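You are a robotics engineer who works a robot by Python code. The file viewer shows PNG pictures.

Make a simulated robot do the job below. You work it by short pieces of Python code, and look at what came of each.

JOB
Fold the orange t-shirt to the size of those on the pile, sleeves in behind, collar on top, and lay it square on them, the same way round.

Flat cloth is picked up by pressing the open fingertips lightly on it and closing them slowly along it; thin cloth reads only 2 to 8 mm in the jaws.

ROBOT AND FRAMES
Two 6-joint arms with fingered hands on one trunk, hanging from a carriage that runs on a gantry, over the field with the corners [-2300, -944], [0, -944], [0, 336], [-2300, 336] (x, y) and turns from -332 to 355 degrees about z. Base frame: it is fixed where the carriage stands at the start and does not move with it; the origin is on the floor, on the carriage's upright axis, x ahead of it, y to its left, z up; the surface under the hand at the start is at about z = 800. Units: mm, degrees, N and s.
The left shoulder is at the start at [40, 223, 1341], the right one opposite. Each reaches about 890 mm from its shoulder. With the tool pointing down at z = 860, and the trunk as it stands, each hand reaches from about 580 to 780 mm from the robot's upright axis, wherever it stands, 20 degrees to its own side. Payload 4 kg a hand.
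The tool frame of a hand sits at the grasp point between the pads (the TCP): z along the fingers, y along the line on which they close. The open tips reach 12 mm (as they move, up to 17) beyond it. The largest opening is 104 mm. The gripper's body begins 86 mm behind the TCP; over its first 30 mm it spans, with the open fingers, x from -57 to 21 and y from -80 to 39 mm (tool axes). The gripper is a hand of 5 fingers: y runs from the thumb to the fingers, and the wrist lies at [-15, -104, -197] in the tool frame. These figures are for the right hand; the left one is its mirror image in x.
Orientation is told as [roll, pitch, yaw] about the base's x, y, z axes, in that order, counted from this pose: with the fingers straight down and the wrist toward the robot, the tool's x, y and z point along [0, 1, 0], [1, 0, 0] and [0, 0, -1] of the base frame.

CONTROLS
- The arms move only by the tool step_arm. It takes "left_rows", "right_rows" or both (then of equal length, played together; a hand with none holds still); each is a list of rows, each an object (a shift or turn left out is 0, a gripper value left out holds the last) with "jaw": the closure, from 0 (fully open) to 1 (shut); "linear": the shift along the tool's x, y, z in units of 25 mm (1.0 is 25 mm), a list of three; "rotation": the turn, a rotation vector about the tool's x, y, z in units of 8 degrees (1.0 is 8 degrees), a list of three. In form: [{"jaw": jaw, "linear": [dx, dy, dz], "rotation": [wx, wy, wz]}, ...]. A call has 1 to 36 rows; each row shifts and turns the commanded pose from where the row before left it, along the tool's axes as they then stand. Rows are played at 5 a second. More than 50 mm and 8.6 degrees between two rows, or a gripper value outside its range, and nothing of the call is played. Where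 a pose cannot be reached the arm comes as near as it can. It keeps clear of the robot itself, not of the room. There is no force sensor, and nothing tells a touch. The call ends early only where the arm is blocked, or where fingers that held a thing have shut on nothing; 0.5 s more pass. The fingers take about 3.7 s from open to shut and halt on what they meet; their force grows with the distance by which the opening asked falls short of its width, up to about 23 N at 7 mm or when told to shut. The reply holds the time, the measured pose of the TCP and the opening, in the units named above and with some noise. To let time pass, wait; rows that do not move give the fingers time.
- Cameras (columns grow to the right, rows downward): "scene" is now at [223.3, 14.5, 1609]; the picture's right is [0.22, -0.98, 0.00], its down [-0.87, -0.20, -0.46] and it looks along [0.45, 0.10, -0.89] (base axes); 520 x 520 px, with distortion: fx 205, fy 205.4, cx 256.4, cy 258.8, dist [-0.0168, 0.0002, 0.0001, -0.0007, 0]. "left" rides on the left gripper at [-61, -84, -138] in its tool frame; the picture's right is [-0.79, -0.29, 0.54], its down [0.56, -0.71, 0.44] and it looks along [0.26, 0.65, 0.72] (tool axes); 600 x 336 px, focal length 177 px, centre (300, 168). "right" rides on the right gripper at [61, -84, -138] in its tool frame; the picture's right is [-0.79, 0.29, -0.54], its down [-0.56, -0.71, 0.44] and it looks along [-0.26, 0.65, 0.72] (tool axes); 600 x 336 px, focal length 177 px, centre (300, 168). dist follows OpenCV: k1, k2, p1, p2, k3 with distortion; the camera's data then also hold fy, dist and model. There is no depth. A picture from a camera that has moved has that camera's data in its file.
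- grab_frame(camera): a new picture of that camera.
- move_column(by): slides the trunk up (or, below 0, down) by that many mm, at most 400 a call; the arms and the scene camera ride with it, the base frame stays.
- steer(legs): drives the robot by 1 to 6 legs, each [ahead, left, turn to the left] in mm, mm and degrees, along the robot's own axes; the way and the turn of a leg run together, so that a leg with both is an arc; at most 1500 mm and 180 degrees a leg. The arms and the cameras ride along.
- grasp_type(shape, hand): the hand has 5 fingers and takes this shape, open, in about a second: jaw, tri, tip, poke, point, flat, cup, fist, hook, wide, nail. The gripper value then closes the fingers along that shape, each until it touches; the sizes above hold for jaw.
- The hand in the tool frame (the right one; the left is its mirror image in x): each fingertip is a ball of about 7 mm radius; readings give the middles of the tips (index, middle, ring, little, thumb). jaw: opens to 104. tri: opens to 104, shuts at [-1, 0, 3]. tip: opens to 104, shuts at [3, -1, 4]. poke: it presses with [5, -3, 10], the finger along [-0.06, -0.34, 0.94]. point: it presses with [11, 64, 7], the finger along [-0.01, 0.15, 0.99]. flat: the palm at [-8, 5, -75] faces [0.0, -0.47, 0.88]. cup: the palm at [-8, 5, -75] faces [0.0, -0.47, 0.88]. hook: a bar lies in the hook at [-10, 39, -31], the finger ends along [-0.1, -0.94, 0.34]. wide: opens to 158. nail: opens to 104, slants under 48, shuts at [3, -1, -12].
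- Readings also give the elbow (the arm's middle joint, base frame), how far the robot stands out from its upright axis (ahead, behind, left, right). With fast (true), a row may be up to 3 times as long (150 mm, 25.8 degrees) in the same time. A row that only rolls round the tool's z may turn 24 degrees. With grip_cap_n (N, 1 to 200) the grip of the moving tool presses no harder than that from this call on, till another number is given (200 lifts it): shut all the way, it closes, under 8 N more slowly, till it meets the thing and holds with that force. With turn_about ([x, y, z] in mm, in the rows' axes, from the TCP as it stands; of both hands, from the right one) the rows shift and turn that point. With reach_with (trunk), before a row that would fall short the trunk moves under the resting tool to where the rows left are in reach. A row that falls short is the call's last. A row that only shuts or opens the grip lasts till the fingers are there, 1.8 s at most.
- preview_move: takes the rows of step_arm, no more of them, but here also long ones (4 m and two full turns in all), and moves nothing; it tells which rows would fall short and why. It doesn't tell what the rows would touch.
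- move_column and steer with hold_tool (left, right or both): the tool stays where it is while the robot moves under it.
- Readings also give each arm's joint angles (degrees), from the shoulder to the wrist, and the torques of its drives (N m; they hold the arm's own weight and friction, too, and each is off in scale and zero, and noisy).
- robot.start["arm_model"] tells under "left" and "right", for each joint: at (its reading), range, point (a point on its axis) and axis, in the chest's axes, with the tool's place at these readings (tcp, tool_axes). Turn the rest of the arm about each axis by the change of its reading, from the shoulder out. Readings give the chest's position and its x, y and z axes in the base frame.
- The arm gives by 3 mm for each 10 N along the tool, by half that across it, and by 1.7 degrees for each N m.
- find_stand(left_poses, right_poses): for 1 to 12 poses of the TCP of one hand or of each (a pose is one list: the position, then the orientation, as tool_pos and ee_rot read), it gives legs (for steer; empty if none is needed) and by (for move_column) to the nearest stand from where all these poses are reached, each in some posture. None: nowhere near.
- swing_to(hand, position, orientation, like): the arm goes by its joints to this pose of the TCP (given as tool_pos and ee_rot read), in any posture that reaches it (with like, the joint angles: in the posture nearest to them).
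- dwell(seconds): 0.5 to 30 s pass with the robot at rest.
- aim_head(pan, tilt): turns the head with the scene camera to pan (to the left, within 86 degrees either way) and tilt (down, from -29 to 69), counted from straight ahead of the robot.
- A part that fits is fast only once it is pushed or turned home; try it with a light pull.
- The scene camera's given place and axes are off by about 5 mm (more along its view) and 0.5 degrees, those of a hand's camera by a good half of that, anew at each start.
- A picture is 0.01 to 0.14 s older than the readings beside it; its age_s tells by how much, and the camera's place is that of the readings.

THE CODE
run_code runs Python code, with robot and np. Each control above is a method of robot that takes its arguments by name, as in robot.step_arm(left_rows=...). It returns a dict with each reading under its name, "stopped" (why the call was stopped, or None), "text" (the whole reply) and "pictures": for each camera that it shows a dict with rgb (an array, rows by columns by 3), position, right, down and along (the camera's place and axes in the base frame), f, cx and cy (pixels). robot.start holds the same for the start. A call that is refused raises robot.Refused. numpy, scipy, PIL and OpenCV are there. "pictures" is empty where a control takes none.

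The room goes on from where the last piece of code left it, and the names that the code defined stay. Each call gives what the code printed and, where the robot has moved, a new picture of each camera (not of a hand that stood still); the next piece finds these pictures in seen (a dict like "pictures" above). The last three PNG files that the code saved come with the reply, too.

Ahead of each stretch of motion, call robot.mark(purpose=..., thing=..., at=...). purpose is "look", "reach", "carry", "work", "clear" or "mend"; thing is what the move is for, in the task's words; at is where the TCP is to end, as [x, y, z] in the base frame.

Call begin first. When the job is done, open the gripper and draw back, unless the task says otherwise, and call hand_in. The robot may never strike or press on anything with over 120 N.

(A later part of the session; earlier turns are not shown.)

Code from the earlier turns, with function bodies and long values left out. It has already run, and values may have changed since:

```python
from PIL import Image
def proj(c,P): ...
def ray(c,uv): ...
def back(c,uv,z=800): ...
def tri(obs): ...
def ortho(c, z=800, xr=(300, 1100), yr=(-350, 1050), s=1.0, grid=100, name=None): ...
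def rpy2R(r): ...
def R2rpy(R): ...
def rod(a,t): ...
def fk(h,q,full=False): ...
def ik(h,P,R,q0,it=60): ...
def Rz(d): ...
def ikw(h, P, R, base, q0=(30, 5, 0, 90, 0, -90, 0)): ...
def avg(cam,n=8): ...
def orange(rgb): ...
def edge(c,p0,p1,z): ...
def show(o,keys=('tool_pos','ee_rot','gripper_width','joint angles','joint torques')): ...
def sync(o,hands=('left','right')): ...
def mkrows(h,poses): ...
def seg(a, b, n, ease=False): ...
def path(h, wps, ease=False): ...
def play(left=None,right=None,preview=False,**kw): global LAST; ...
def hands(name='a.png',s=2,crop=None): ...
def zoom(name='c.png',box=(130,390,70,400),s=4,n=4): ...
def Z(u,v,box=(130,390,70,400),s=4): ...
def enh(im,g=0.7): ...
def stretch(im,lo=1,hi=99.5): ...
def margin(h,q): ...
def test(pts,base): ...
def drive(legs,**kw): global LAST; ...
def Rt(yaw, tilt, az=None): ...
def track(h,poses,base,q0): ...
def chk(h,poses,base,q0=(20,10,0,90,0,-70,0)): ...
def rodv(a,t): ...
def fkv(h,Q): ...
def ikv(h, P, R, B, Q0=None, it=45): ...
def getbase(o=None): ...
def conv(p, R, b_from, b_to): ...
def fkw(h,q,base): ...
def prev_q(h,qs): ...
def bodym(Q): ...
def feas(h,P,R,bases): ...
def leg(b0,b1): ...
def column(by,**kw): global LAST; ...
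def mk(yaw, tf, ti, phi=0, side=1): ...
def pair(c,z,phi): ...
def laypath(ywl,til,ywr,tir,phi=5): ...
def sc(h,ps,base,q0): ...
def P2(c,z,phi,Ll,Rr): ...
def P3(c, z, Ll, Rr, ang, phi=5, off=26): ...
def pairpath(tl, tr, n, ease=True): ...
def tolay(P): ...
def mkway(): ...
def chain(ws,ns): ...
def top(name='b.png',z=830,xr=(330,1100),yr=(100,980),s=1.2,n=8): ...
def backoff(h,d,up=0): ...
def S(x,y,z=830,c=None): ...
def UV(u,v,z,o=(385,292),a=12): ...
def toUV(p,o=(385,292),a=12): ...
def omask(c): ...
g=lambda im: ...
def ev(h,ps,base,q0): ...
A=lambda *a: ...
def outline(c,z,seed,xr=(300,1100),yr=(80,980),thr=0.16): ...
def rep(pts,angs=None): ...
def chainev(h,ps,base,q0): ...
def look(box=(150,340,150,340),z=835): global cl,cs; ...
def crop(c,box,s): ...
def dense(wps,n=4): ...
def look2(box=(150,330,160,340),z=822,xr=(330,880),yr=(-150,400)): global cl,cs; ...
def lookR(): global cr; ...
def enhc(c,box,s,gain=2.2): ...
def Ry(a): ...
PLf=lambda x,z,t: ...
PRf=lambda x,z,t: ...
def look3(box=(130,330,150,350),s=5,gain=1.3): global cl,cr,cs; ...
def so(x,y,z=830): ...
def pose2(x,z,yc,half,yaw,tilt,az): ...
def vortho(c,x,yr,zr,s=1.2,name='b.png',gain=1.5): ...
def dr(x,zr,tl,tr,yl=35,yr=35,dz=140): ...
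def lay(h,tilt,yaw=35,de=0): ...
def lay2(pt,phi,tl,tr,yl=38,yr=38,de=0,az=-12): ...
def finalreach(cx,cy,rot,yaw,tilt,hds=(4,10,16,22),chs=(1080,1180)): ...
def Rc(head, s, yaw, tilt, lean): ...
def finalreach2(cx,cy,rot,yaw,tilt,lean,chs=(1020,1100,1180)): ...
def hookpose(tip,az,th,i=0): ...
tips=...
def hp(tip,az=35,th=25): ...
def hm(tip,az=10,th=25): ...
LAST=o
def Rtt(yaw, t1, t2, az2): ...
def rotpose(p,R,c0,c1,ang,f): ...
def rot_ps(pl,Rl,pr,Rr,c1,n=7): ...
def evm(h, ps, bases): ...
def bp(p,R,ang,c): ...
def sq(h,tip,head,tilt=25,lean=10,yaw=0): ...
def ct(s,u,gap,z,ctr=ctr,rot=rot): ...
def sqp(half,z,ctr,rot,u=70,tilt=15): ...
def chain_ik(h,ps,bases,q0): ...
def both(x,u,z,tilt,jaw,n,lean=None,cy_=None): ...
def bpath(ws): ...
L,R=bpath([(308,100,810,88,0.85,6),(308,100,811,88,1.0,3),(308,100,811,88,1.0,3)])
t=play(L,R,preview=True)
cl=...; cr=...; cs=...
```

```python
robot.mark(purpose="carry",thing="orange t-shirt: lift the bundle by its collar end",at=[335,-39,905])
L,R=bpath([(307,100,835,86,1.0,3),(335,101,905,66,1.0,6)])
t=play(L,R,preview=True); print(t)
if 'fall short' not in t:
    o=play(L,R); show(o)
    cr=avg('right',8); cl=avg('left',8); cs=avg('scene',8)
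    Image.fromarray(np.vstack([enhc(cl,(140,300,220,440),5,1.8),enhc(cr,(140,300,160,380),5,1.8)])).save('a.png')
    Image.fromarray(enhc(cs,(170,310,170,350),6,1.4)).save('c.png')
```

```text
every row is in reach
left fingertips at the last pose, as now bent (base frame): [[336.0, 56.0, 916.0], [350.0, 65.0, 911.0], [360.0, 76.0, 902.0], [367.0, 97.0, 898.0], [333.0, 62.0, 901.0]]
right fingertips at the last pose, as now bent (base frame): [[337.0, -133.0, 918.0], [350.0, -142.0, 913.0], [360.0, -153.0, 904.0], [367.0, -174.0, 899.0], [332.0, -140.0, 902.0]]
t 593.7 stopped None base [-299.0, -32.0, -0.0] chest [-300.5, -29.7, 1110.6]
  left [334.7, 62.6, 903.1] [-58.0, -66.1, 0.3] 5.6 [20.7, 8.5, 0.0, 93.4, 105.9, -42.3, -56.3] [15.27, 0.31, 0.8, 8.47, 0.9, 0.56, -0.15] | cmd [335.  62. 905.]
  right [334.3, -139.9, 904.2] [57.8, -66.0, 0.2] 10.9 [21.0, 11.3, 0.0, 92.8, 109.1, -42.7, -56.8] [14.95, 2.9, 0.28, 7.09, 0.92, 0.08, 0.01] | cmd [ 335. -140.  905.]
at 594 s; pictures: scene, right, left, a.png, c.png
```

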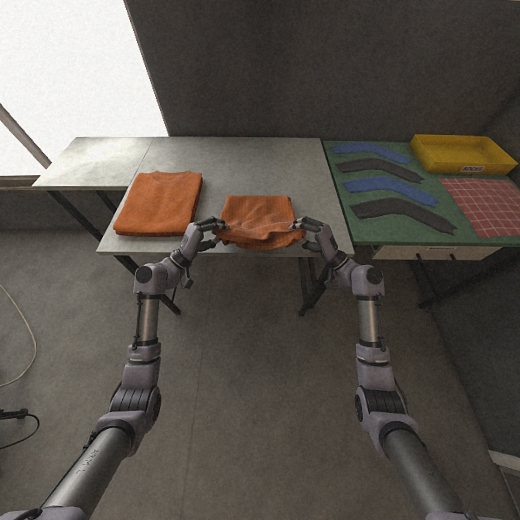

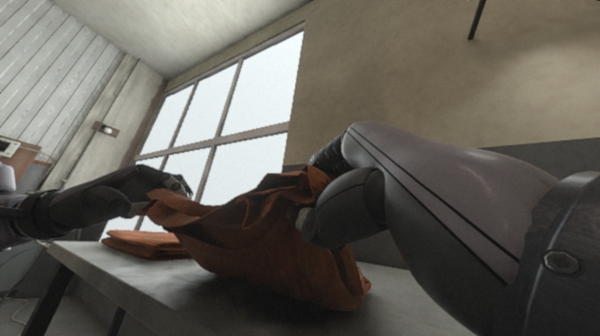

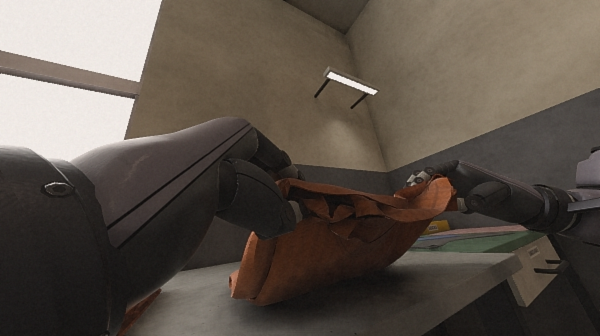

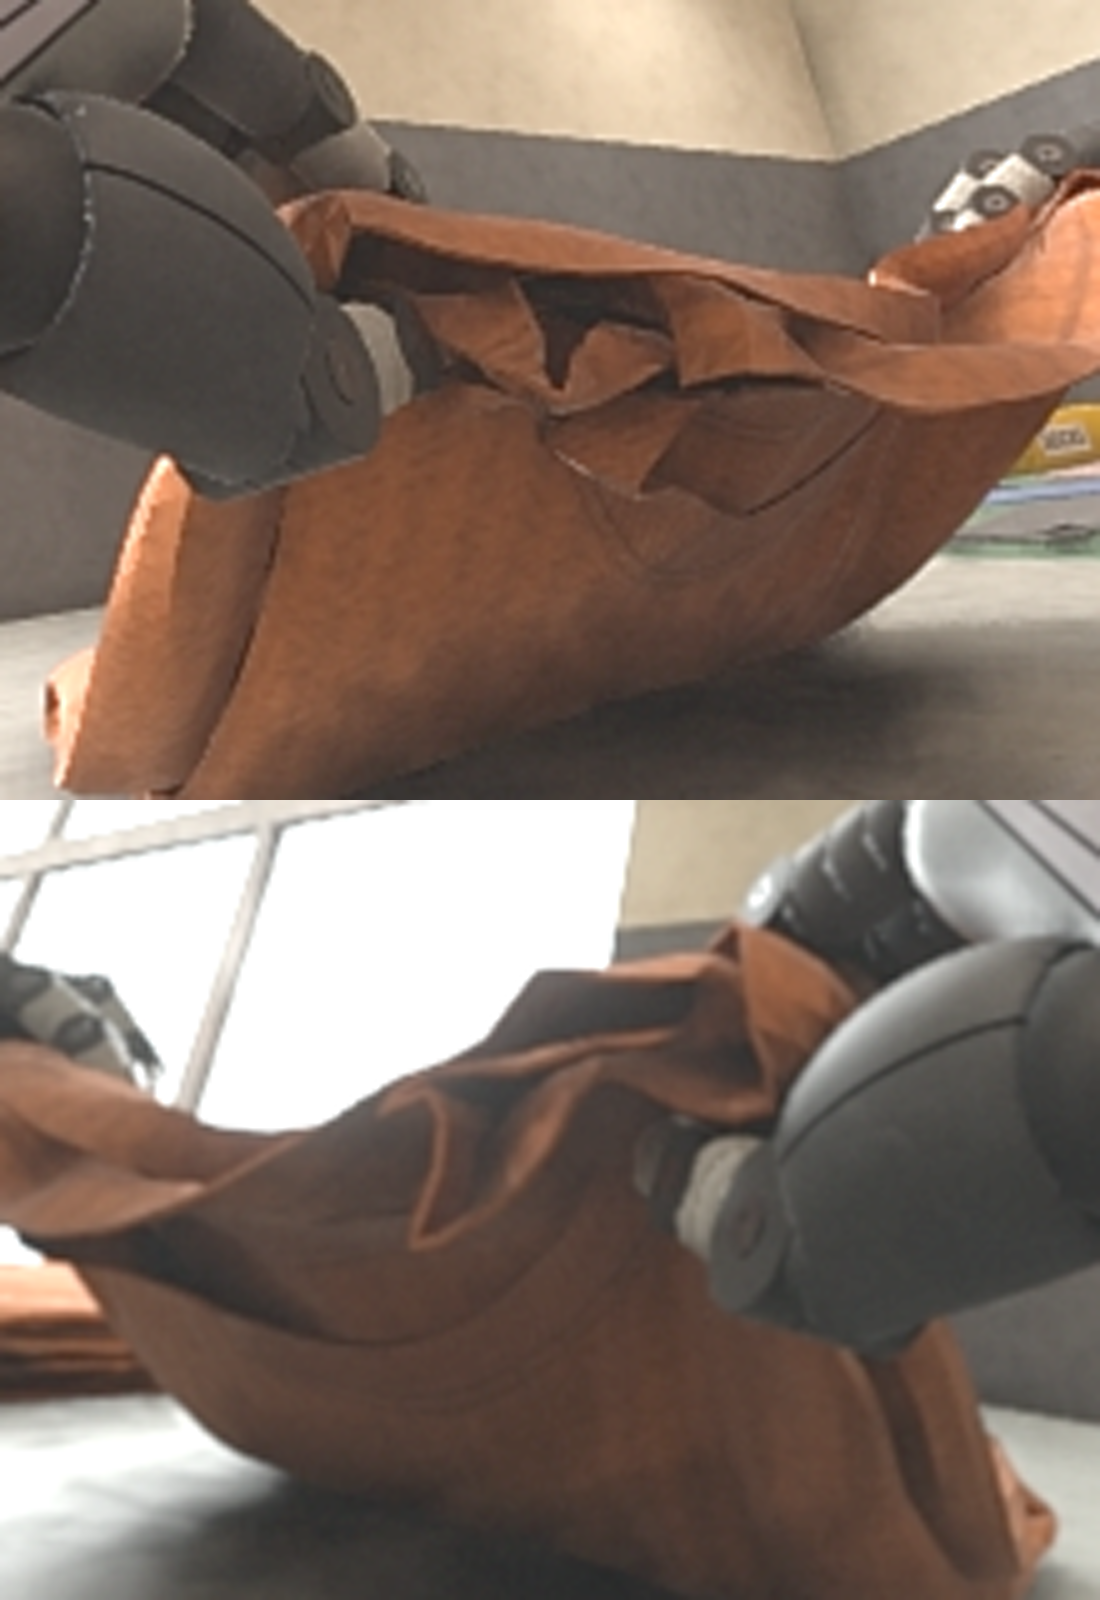

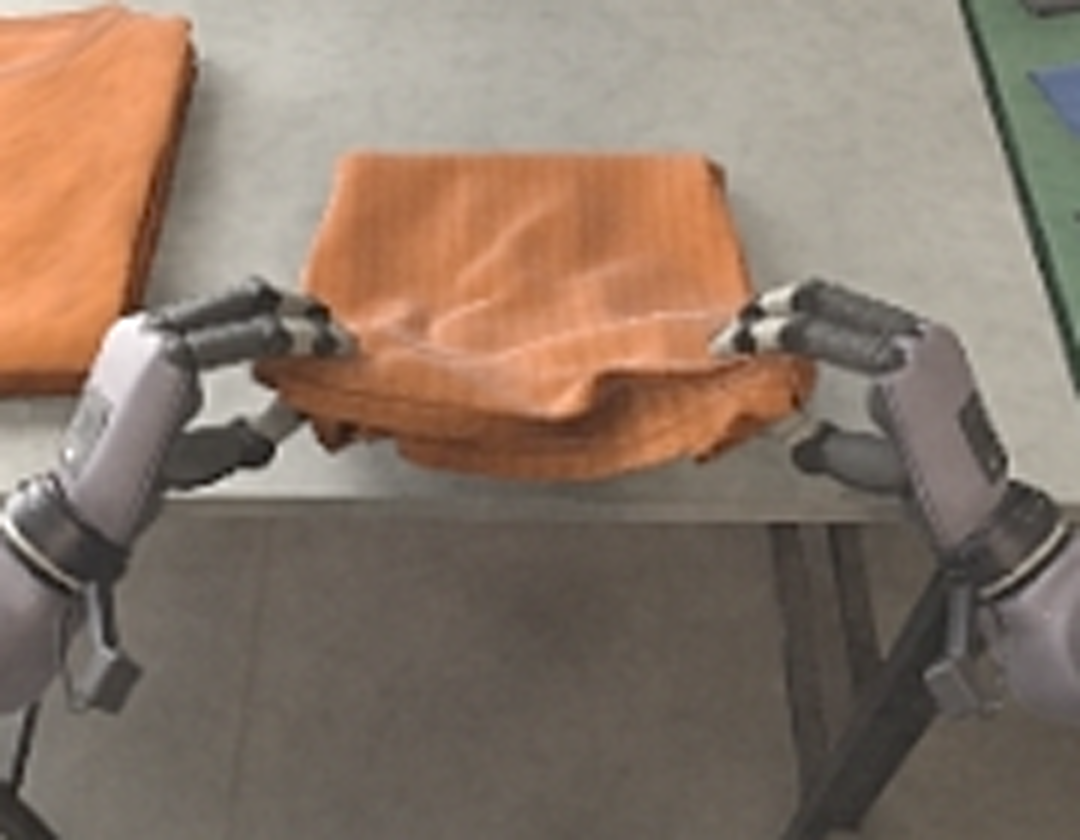

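```python
cr=avg('right',16); cl=avg('left',16)
Image.fromarray(np.vstack([enhc(cl,(185,250,265,365),12,2.2),enhc(cr,(185,250,115,215),12,2.4)])).save('a.png')
for h in ('left','right'): print(h,np.round(tips(LAST,h),1).tolist())
T=tips(LAST,'left')
for c in (cl,cr): print(np.round(c['position']),np.round(proj(c,T),1).tolist())
```

```text
left [[336.8, 55.5, 915.3], [348.4, 64.9, 909.8], [358.9, 75.5, 899.5], [365.5, 95.9, 895.4], [332.8, 62.7, 899.6]]
right [[336.8, -133.0, 918.2], [349.5, -141.5, 911.0], [359.6, -153.1, 902.4], [367.2, -174.4, 899.1], [332.9, -139.2, 902.3]]
[187. 146. 876.] [[306.2, 192.1], [293.4, 200.1], [280.6, 212.5], [259.2, 218.7], [303.8, 207.5]]
[ 187. -225.  878.] [[186.1, 193.9], [188.8, 199.0], [189.2, 206.6], [185.3, 209.4], [177.2, 203.7]]
at 594 s; pictures: a.png
```

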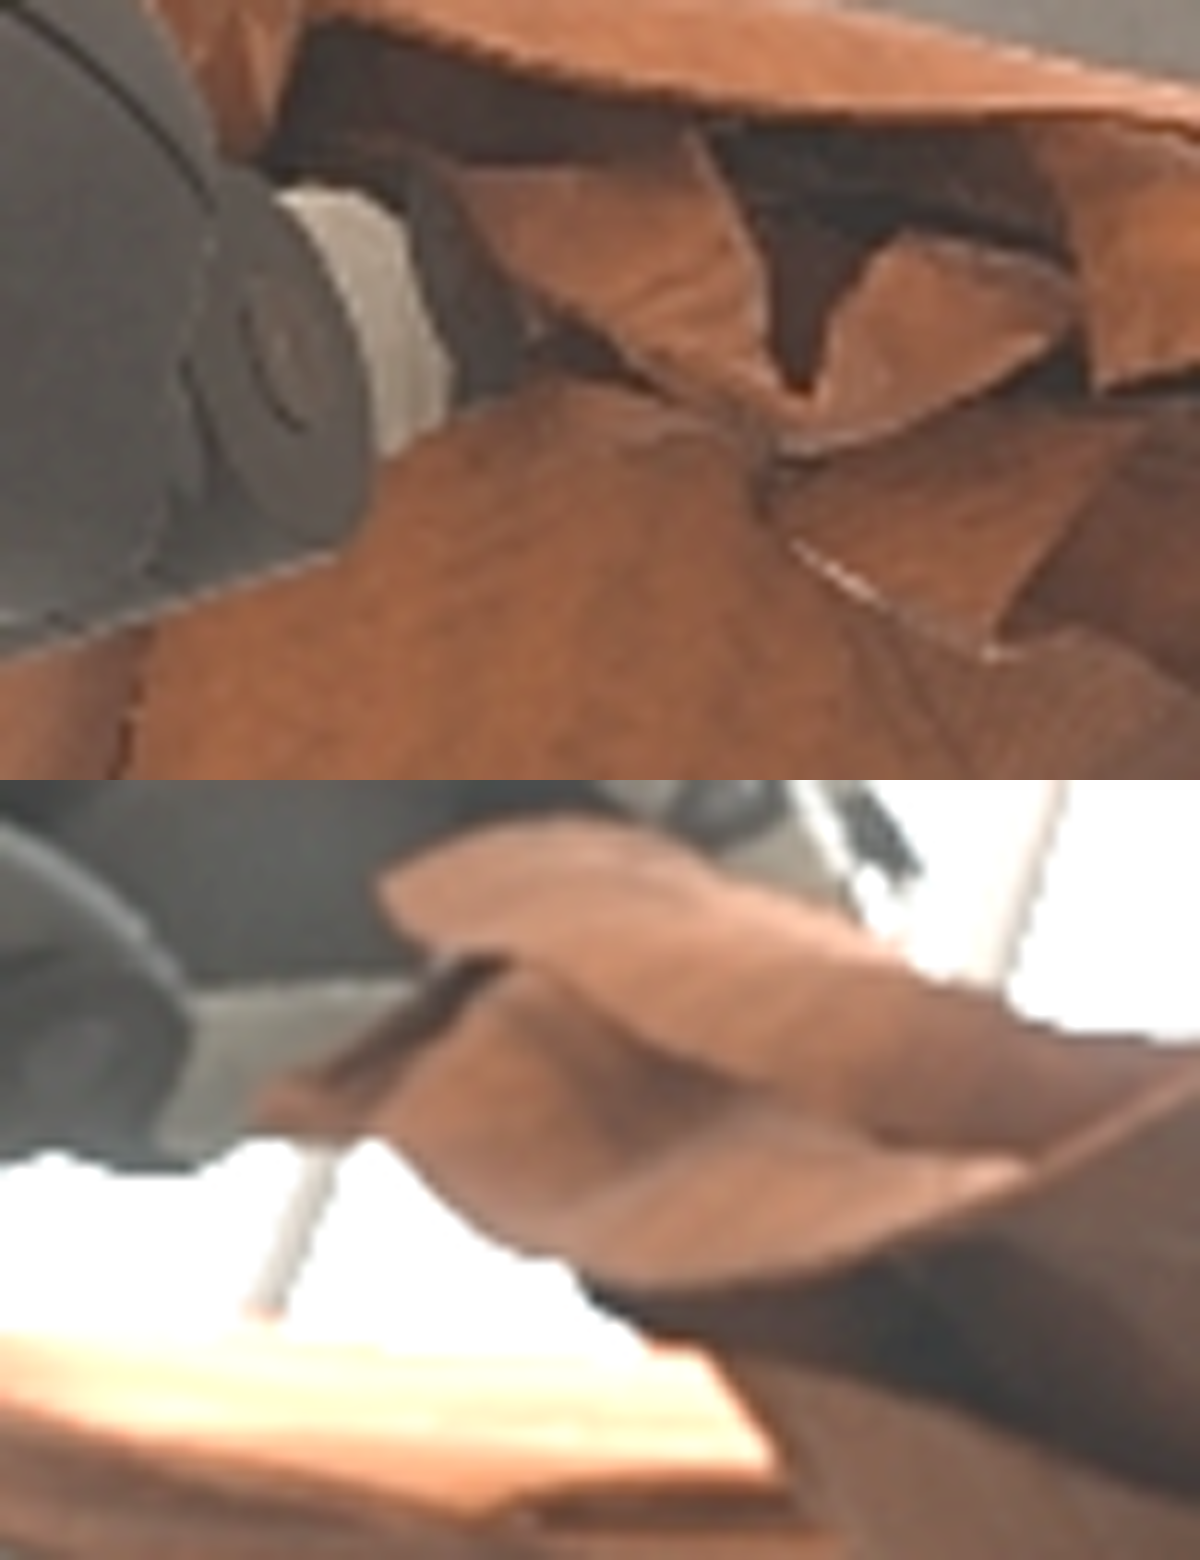

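```python
robot.mark(purpose="mend",thing="orange t-shirt: left shoulder slipped out, grip it deeper",at=[280,61,812])
L,R=bpath([(305,100,840,86,1.0,6),(280,100,812,88,1.0,4)])
t=play(L,R,preview=True); print(t)
if 'fall short' not in t:
    o=play(L,R); show(o)
    cr=avg('right',12); cl=avg('left',12); cs=avg('scene',8)
    Image.fromarray(np.vstack([enhc(cl,(160,260,240,400),8,2.2),enhc(cr,(160,260,110,270),8,2.4)])).save('a.png')
    Image.fromarray(enhc(cs,(170,310,170,350),6,1.4)).save('c.png')
```

```text
every row is in reach
left fingertips at the last pose, as now bent (base frame): [[277.0, 55.0, 823.0], [291.0, 64.0, 822.0], [302.0, 75.0, 816.0], [311.0, 95.0, 815.0], [279.0, 61.0, 806.0]]
right fingertips at the last pose, as now bent (base frame): [[276.0, -132.0, 825.0], [290.0, -141.0, 824.0], [303.0, -153.0, 819.0], [312.0, -173.0, 819.0], [278.0, -139.0, 808.0]]
t 596.5 stopped None base [-298.9, -32.0, -0.0] chest [-300.0, -29.8, 1110.7]
  left [280.0, 61.5, 810.7] [-62.7, -87.8, 4.7] 5.6 [18.7, 10.0, 0.0, 68.6, 140.2, -67.9, -108.1] [14.83, 1.36, 0.73, 7.51, 1.15, -0.21, -0.06] | cmd [280.  61. 812.]
  right [279.9, -139.3, 811.3] [54.6, -87.9, 3.4] 10.6 [18.9, 12.1, 0.0, 68.1, 141.6, -68.7, -107.8] [12.81, 3.18, 0.24, 6.63, 1.33, -0.49, 0.05] | cmd [ 280. -139.  812.]
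at 597 s; pictures: scene, right, left, a.png, c.png
```

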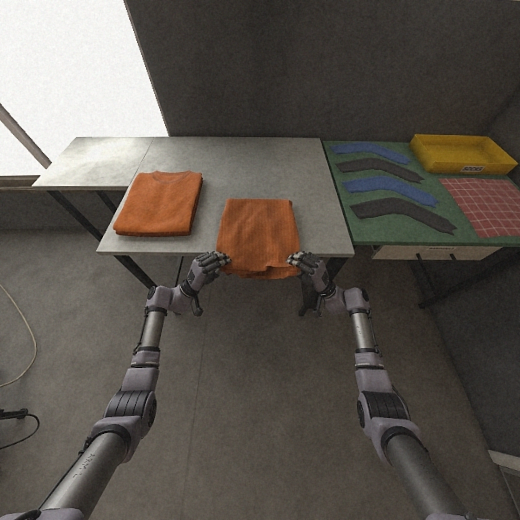

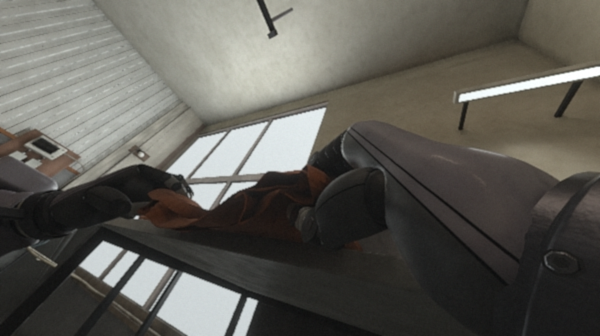

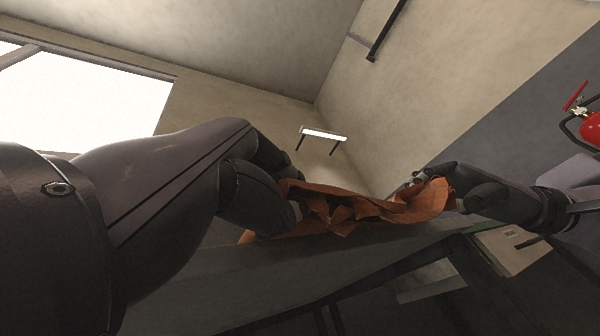

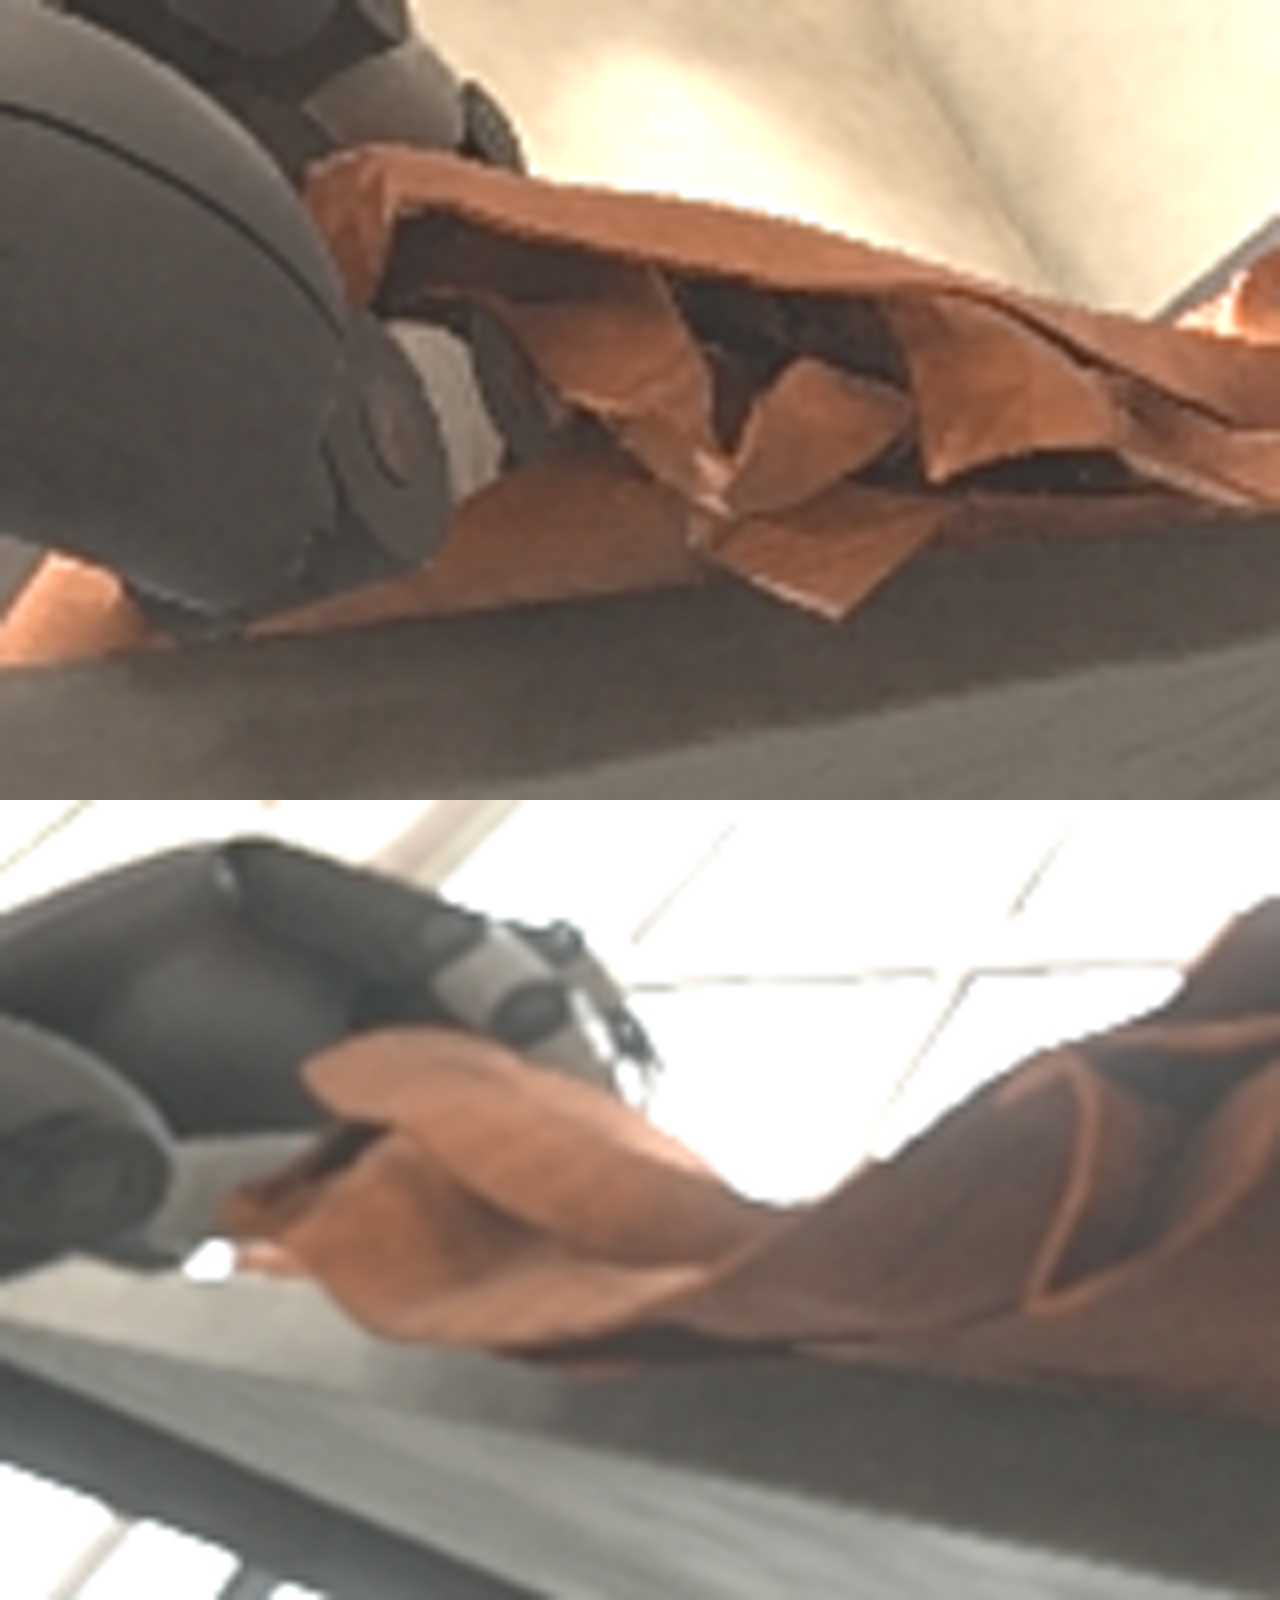

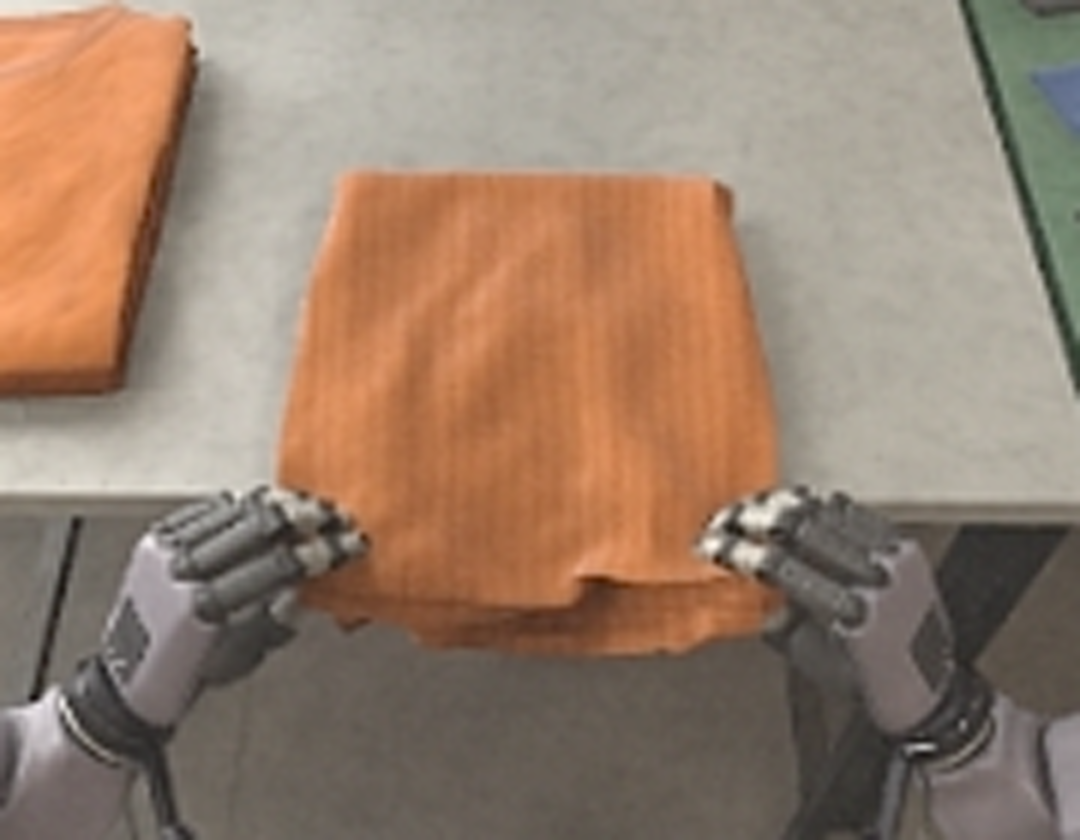

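```python
RLc=Rc(0,1,0,88,58)
L=path('left',[((280,61,797),RLc,0.5,9),((307,59,795),RLc,0.5,4)])
t=play(L,None,preview=True); print(t)
if 'fall short' not in t:
    o=play(L,None); show(o)
    print(np.round(tips(o,'left'),1).tolist())
    cr=avg('right',12); cl=avg('left',12)
    Image.fromarray(np.vstack([enhc(cl,(160,260,240,400),8,2.2),enhc(cr,(160,260,110,270),8,2.4)])).save('a.png')
```

```text
every row is in reach
left fingertips at the last pose, as now bent (base frame): [[304.0, 52.0, 805.0], [317.0, 62.0, 805.0], [329.0, 73.0, 798.0], [337.0, 93.0, 798.0], [305.0, 59.0, 789.0]]
t 599.8 stopped None base [-299.0, -32.0, -0.0] chest [-300.4, -29.8, 1110.6]
  left [305.3, 59.0, 793.3] [-63.0, -87.7, 4.8] 50.8 [25.9, 8.8, 0.0, 54.4, 140.0, -73.6, -112.6] [15.99, 1.3, 1.05, 7.95, 1.28, -0.13, -0.03] | cmd [307.  59. 795.]
  right [279.3, -139.4, 811.1] [54.2, -87.8, 3.8] 10.6 [18.9, 12.1, 0.0, 68.1, 141.6, -68.7, -107.7] [13.37, 2.91, 0.21, 6.59, 1.35, -0.45, 0.06] | cmd [ 280. -139.  812.]
[[301.1, 51.0, 826.6], [317.2, 61.0, 825.9], [331.1, 74.2, 825.6], [343.3, 95.4, 826.0], [305.2, 56.6, 759.6]]
at 600 s; pictures: scene, left, a.png
```

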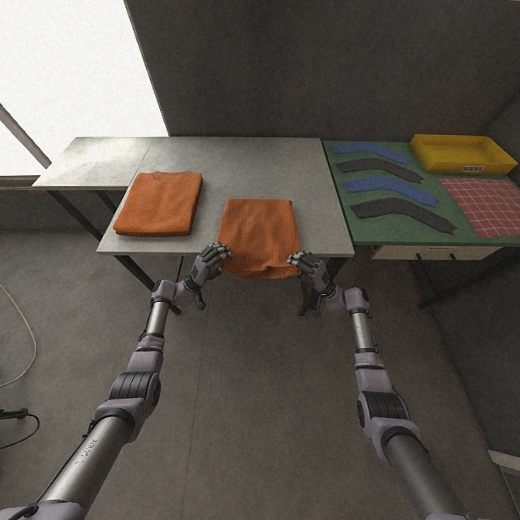

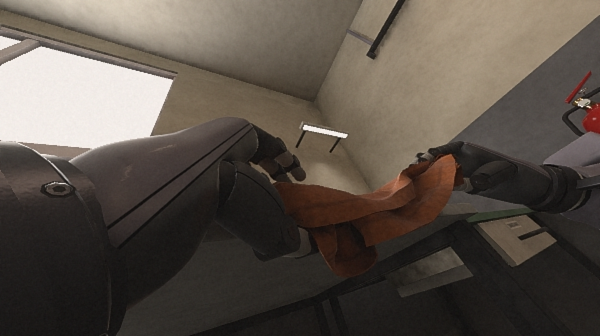

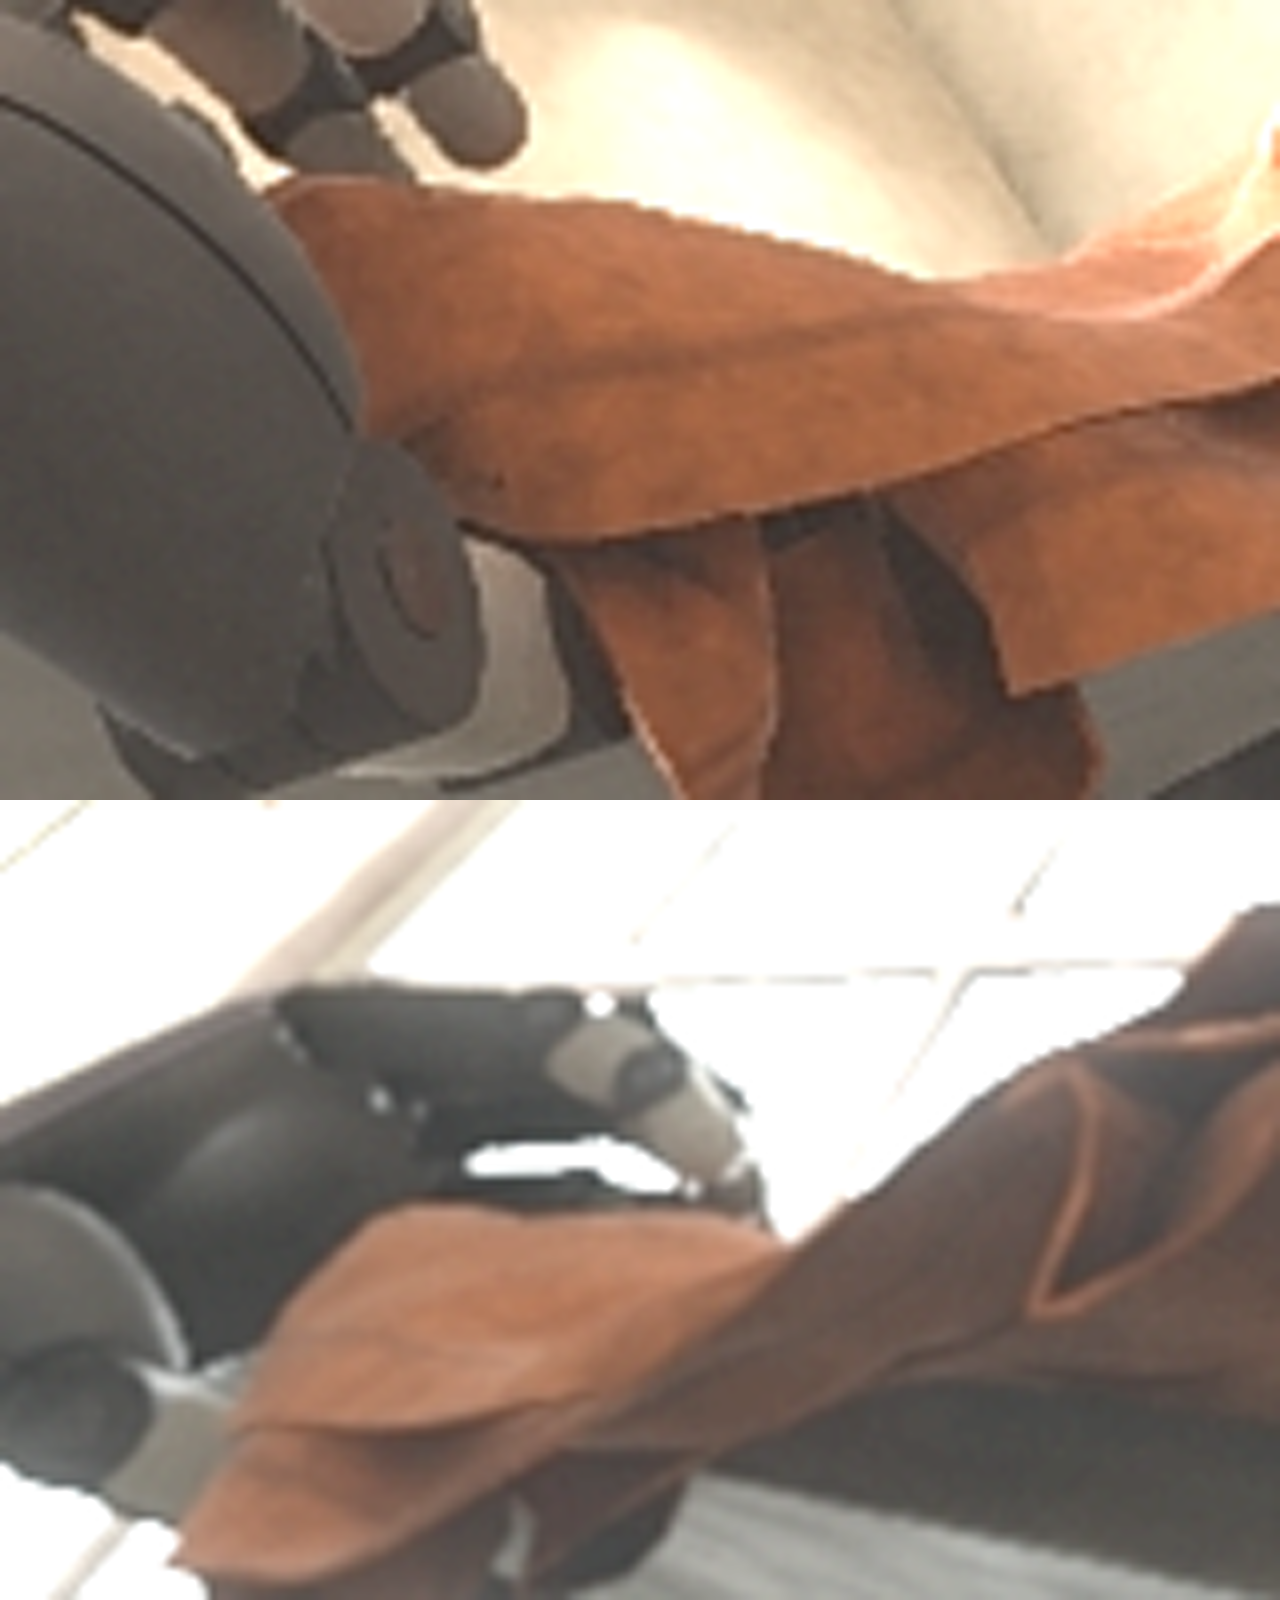

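```python
L=path('left',[((310,59,795),RLc,0.5,1),((310,59,803),RLc,0.7,5),((309,59,811),RLc,1.0,6),(None,None,1.0,3)])
t=play(L,None,preview=True); print(t)
if 'fall short' not in t:
    o=play(L,None); show(o)
    print(np.round(tips(o,'left'),1).tolist())
    cr=avg('right',12); cl=avg('left',12)
    Image.fromarray(np.vstack([enhc(cl,(160,260,240,400),8,2.2),enhc(cr,(160,260,110,270),8,2.4)])).save('a.png')
```

```text
every row is in reach
left fingertips at the last pose, as now bent (base frame): [[304.0, 52.0, 842.0], [320.0, 62.0, 841.0], [334.0, 75.0, 841.0], [346.0, 96.0, 841.0], [309.0, 57.0, 775.0]]
t 602.9 stopped None base [-299.0, -32.0, -0.0] chest [-300.2, -29.9, 1110.6]
  left [308.3, 58.9, 808.7] [-62.7, -87.7, 4.6] 13.9 [25.1, 9.0, 0.0, 58.7, 139.5, -70.9, -110.1] [16.13, 0.86, 0.8, 7.73, 1.37, -0.22, -0.12] | cmd [309.  59. 811.]
  right [279.6, -139.5, 811.2] [53.9, -87.8, 4.1] 10.6 [18.9, 12.1, 0.0, 68.1, 141.6, -68.7, -107.7] [13.07, 2.63, 0.17, 6.62, 1.34, -0.43, 0.02] | cmd [ 280. -139.  812.]
[[305.4, 53.2, 823.6], [319.3, 62.3, 822.4], [331.9, 73.9, 820.2], [341.6, 93.0, 818.8], [307.0, 58.2, 803.9]]
at 603 s; pictures: scene, left, a.png
```

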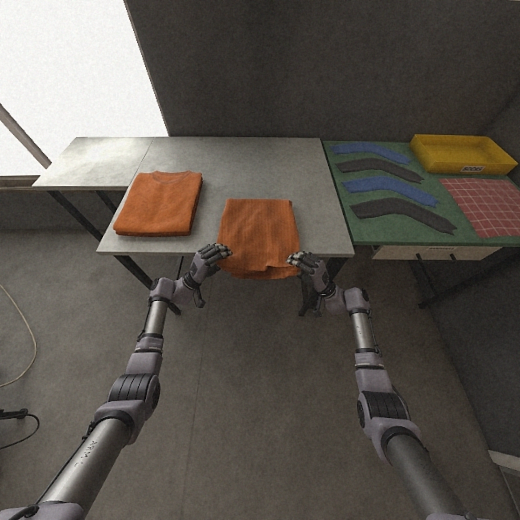

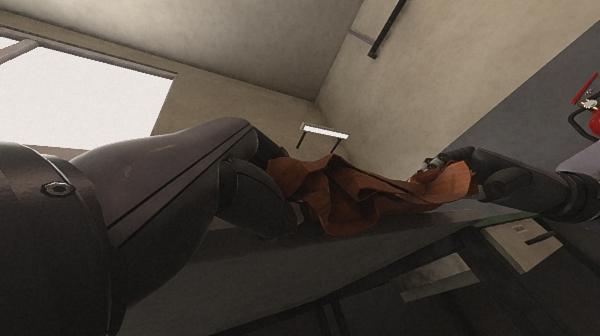

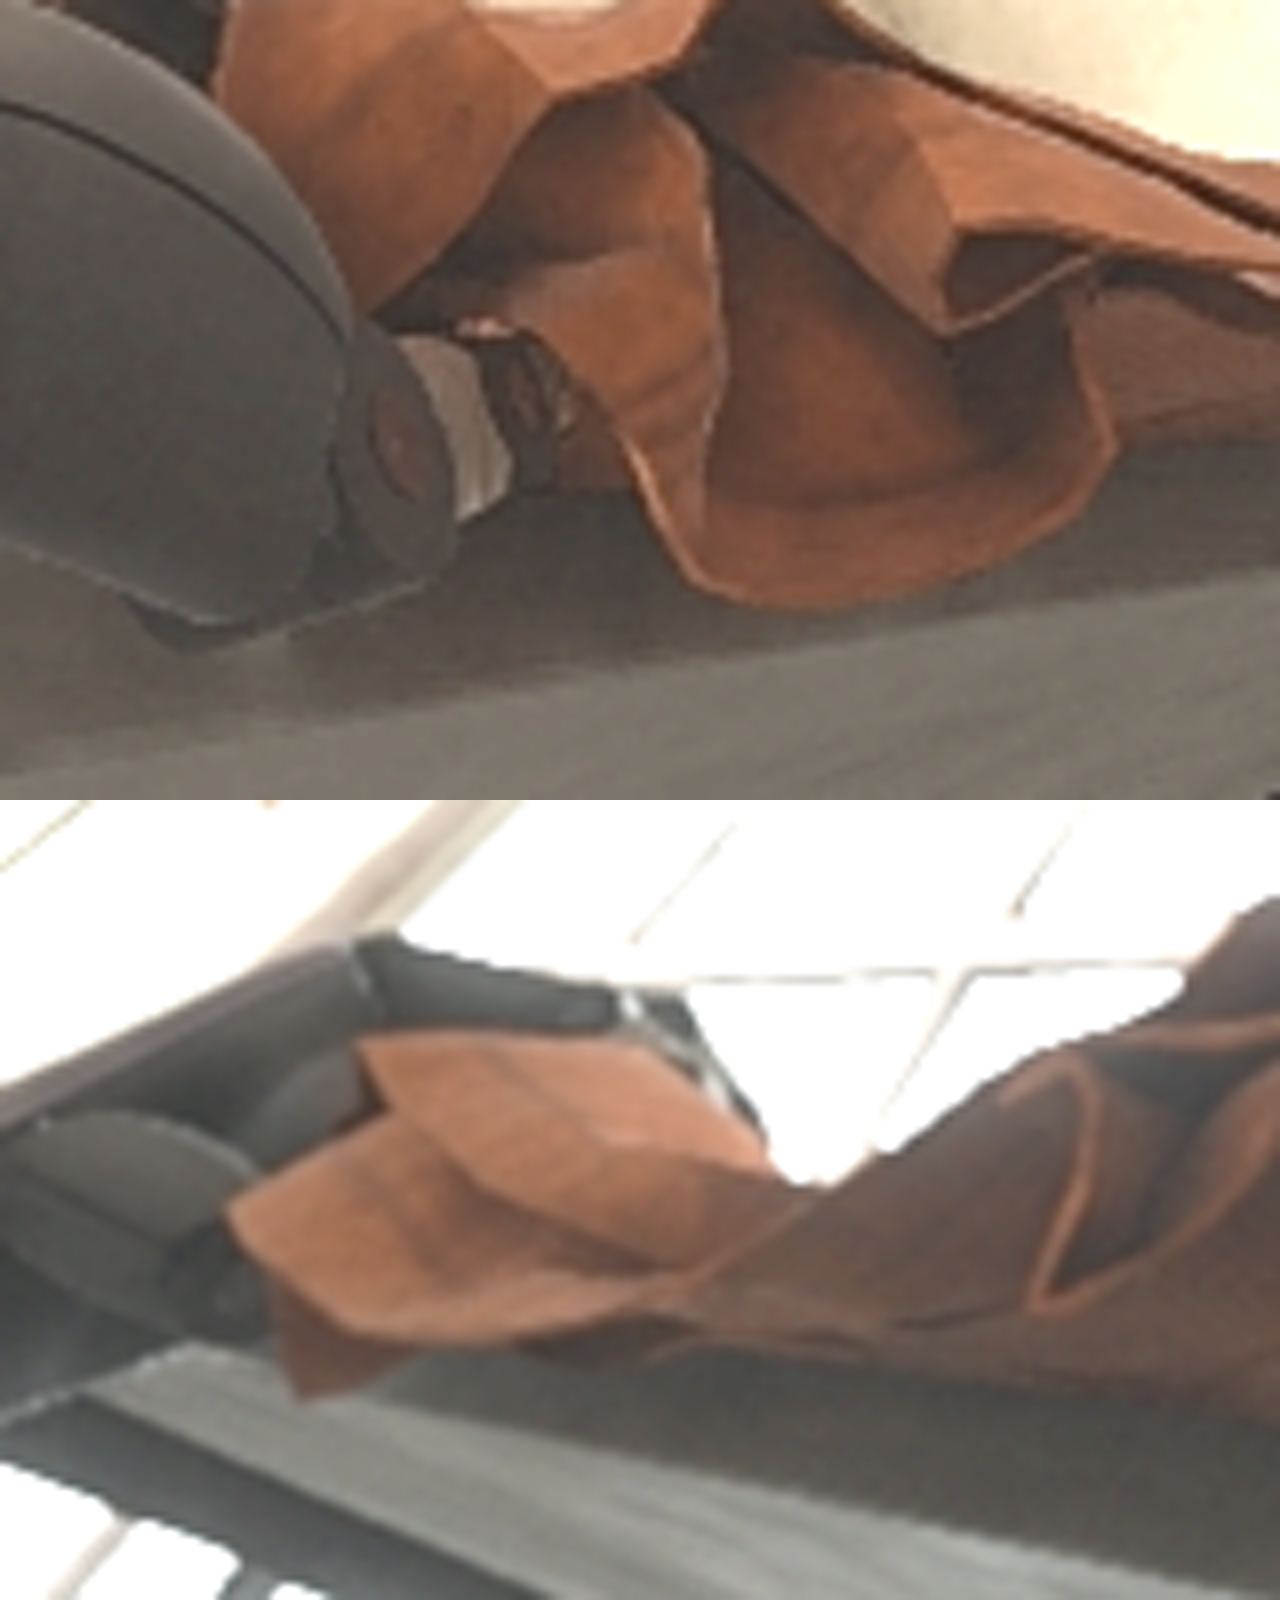

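```python
def two(x,yc,z,tilt,ca=None,u=99.5,d=14,jaw=1.0,n=1,lean=58):
    # ca: direction of the cloth from the clamp, degrees from straight down toward +x
    ca=tilt if ca is None else ca; v=A(np.sin(np.radians(ca)),0,-np.cos(np.radians(ca)))*d
    return (A(x,yc+u,z)+v,Rc(0,1,0,tilt,lean),jaw,n),(A(x,yc-u,z)-v,Rc(0,-1,0,tilt,lean),jaw,n)
def tpath(ws): return path('left',[w[0] for w in ws]),path('right',[w[1] for w in ws])
robot.mark(purpose="carry",thing="orange t-shirt: lift the bundle by its collar end",at=[375,-25,965])
L,R=tpath([two(296,-40,840,82,n=3),two(335,-33,915,52,n=6),two(375,-25,965,18,n=6)])
t=play(L,R,preview=True); print(t)
if 'fall short' not in t:
    o=play(L,R); show(o)
    cr=avg('right',8); cl=avg('left',8); cs=avg('scene',8)
    Image.fromarray(np.vstack([enhc(cl,(120,336,200,480),4,1.6),enhc(cr,(120,336,120,400),4,1.6)])).save('a.png')
    Image.fromarray(enhc(cs,(150,290,170,350),6,1.4)).save('c.png')
```

```text
every row is in reach
left fingertips at the last pose, as now bent (base frame): [[392.0, 69.0, 958.0], [395.0, 78.0, 944.0], [397.0, 90.0, 931.0], [400.0, 110.0, 922.0], [374.0, 75.0, 949.0]]
right fingertips at the last pose, as now bent (base frame): [[383.0, -117.0, 985.0], [386.0, -126.0, 971.0], [386.0, -138.0, 958.0], [389.0, -158.0, 950.0], [367.0, -124.0, 977.0]]
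t 607.3 stopped None base [-299.0, -32.0, -0.0] chest [-300.5, -29.8, 1110.6]
  left [379.5, 75.3, 949.2] [-58.0, -18.0, 0.0] 10.2 [37.0, 2.5, 0.0, 94.8, 49.5, -67.5, 21.9] [19.5, -0.91, 0.38, 7.36, 0.13, 1.24, -0.06] | cmd [379.3  74.5 951.7]
  right [370.2, -124.3, 977.5] [58.2, -18.1, -0.1] 8.9 [38.1, 0.5, 0.0, 98.5, 46.3, -70.8, 25.5] [17.22, -0.25, 0.22, 6.3, 0.08, 1.04, 0.01] | cmd [ 370.7 -124.5  978.3]
at 608 s; pictures: scene, right, left, a.png, c.png
```

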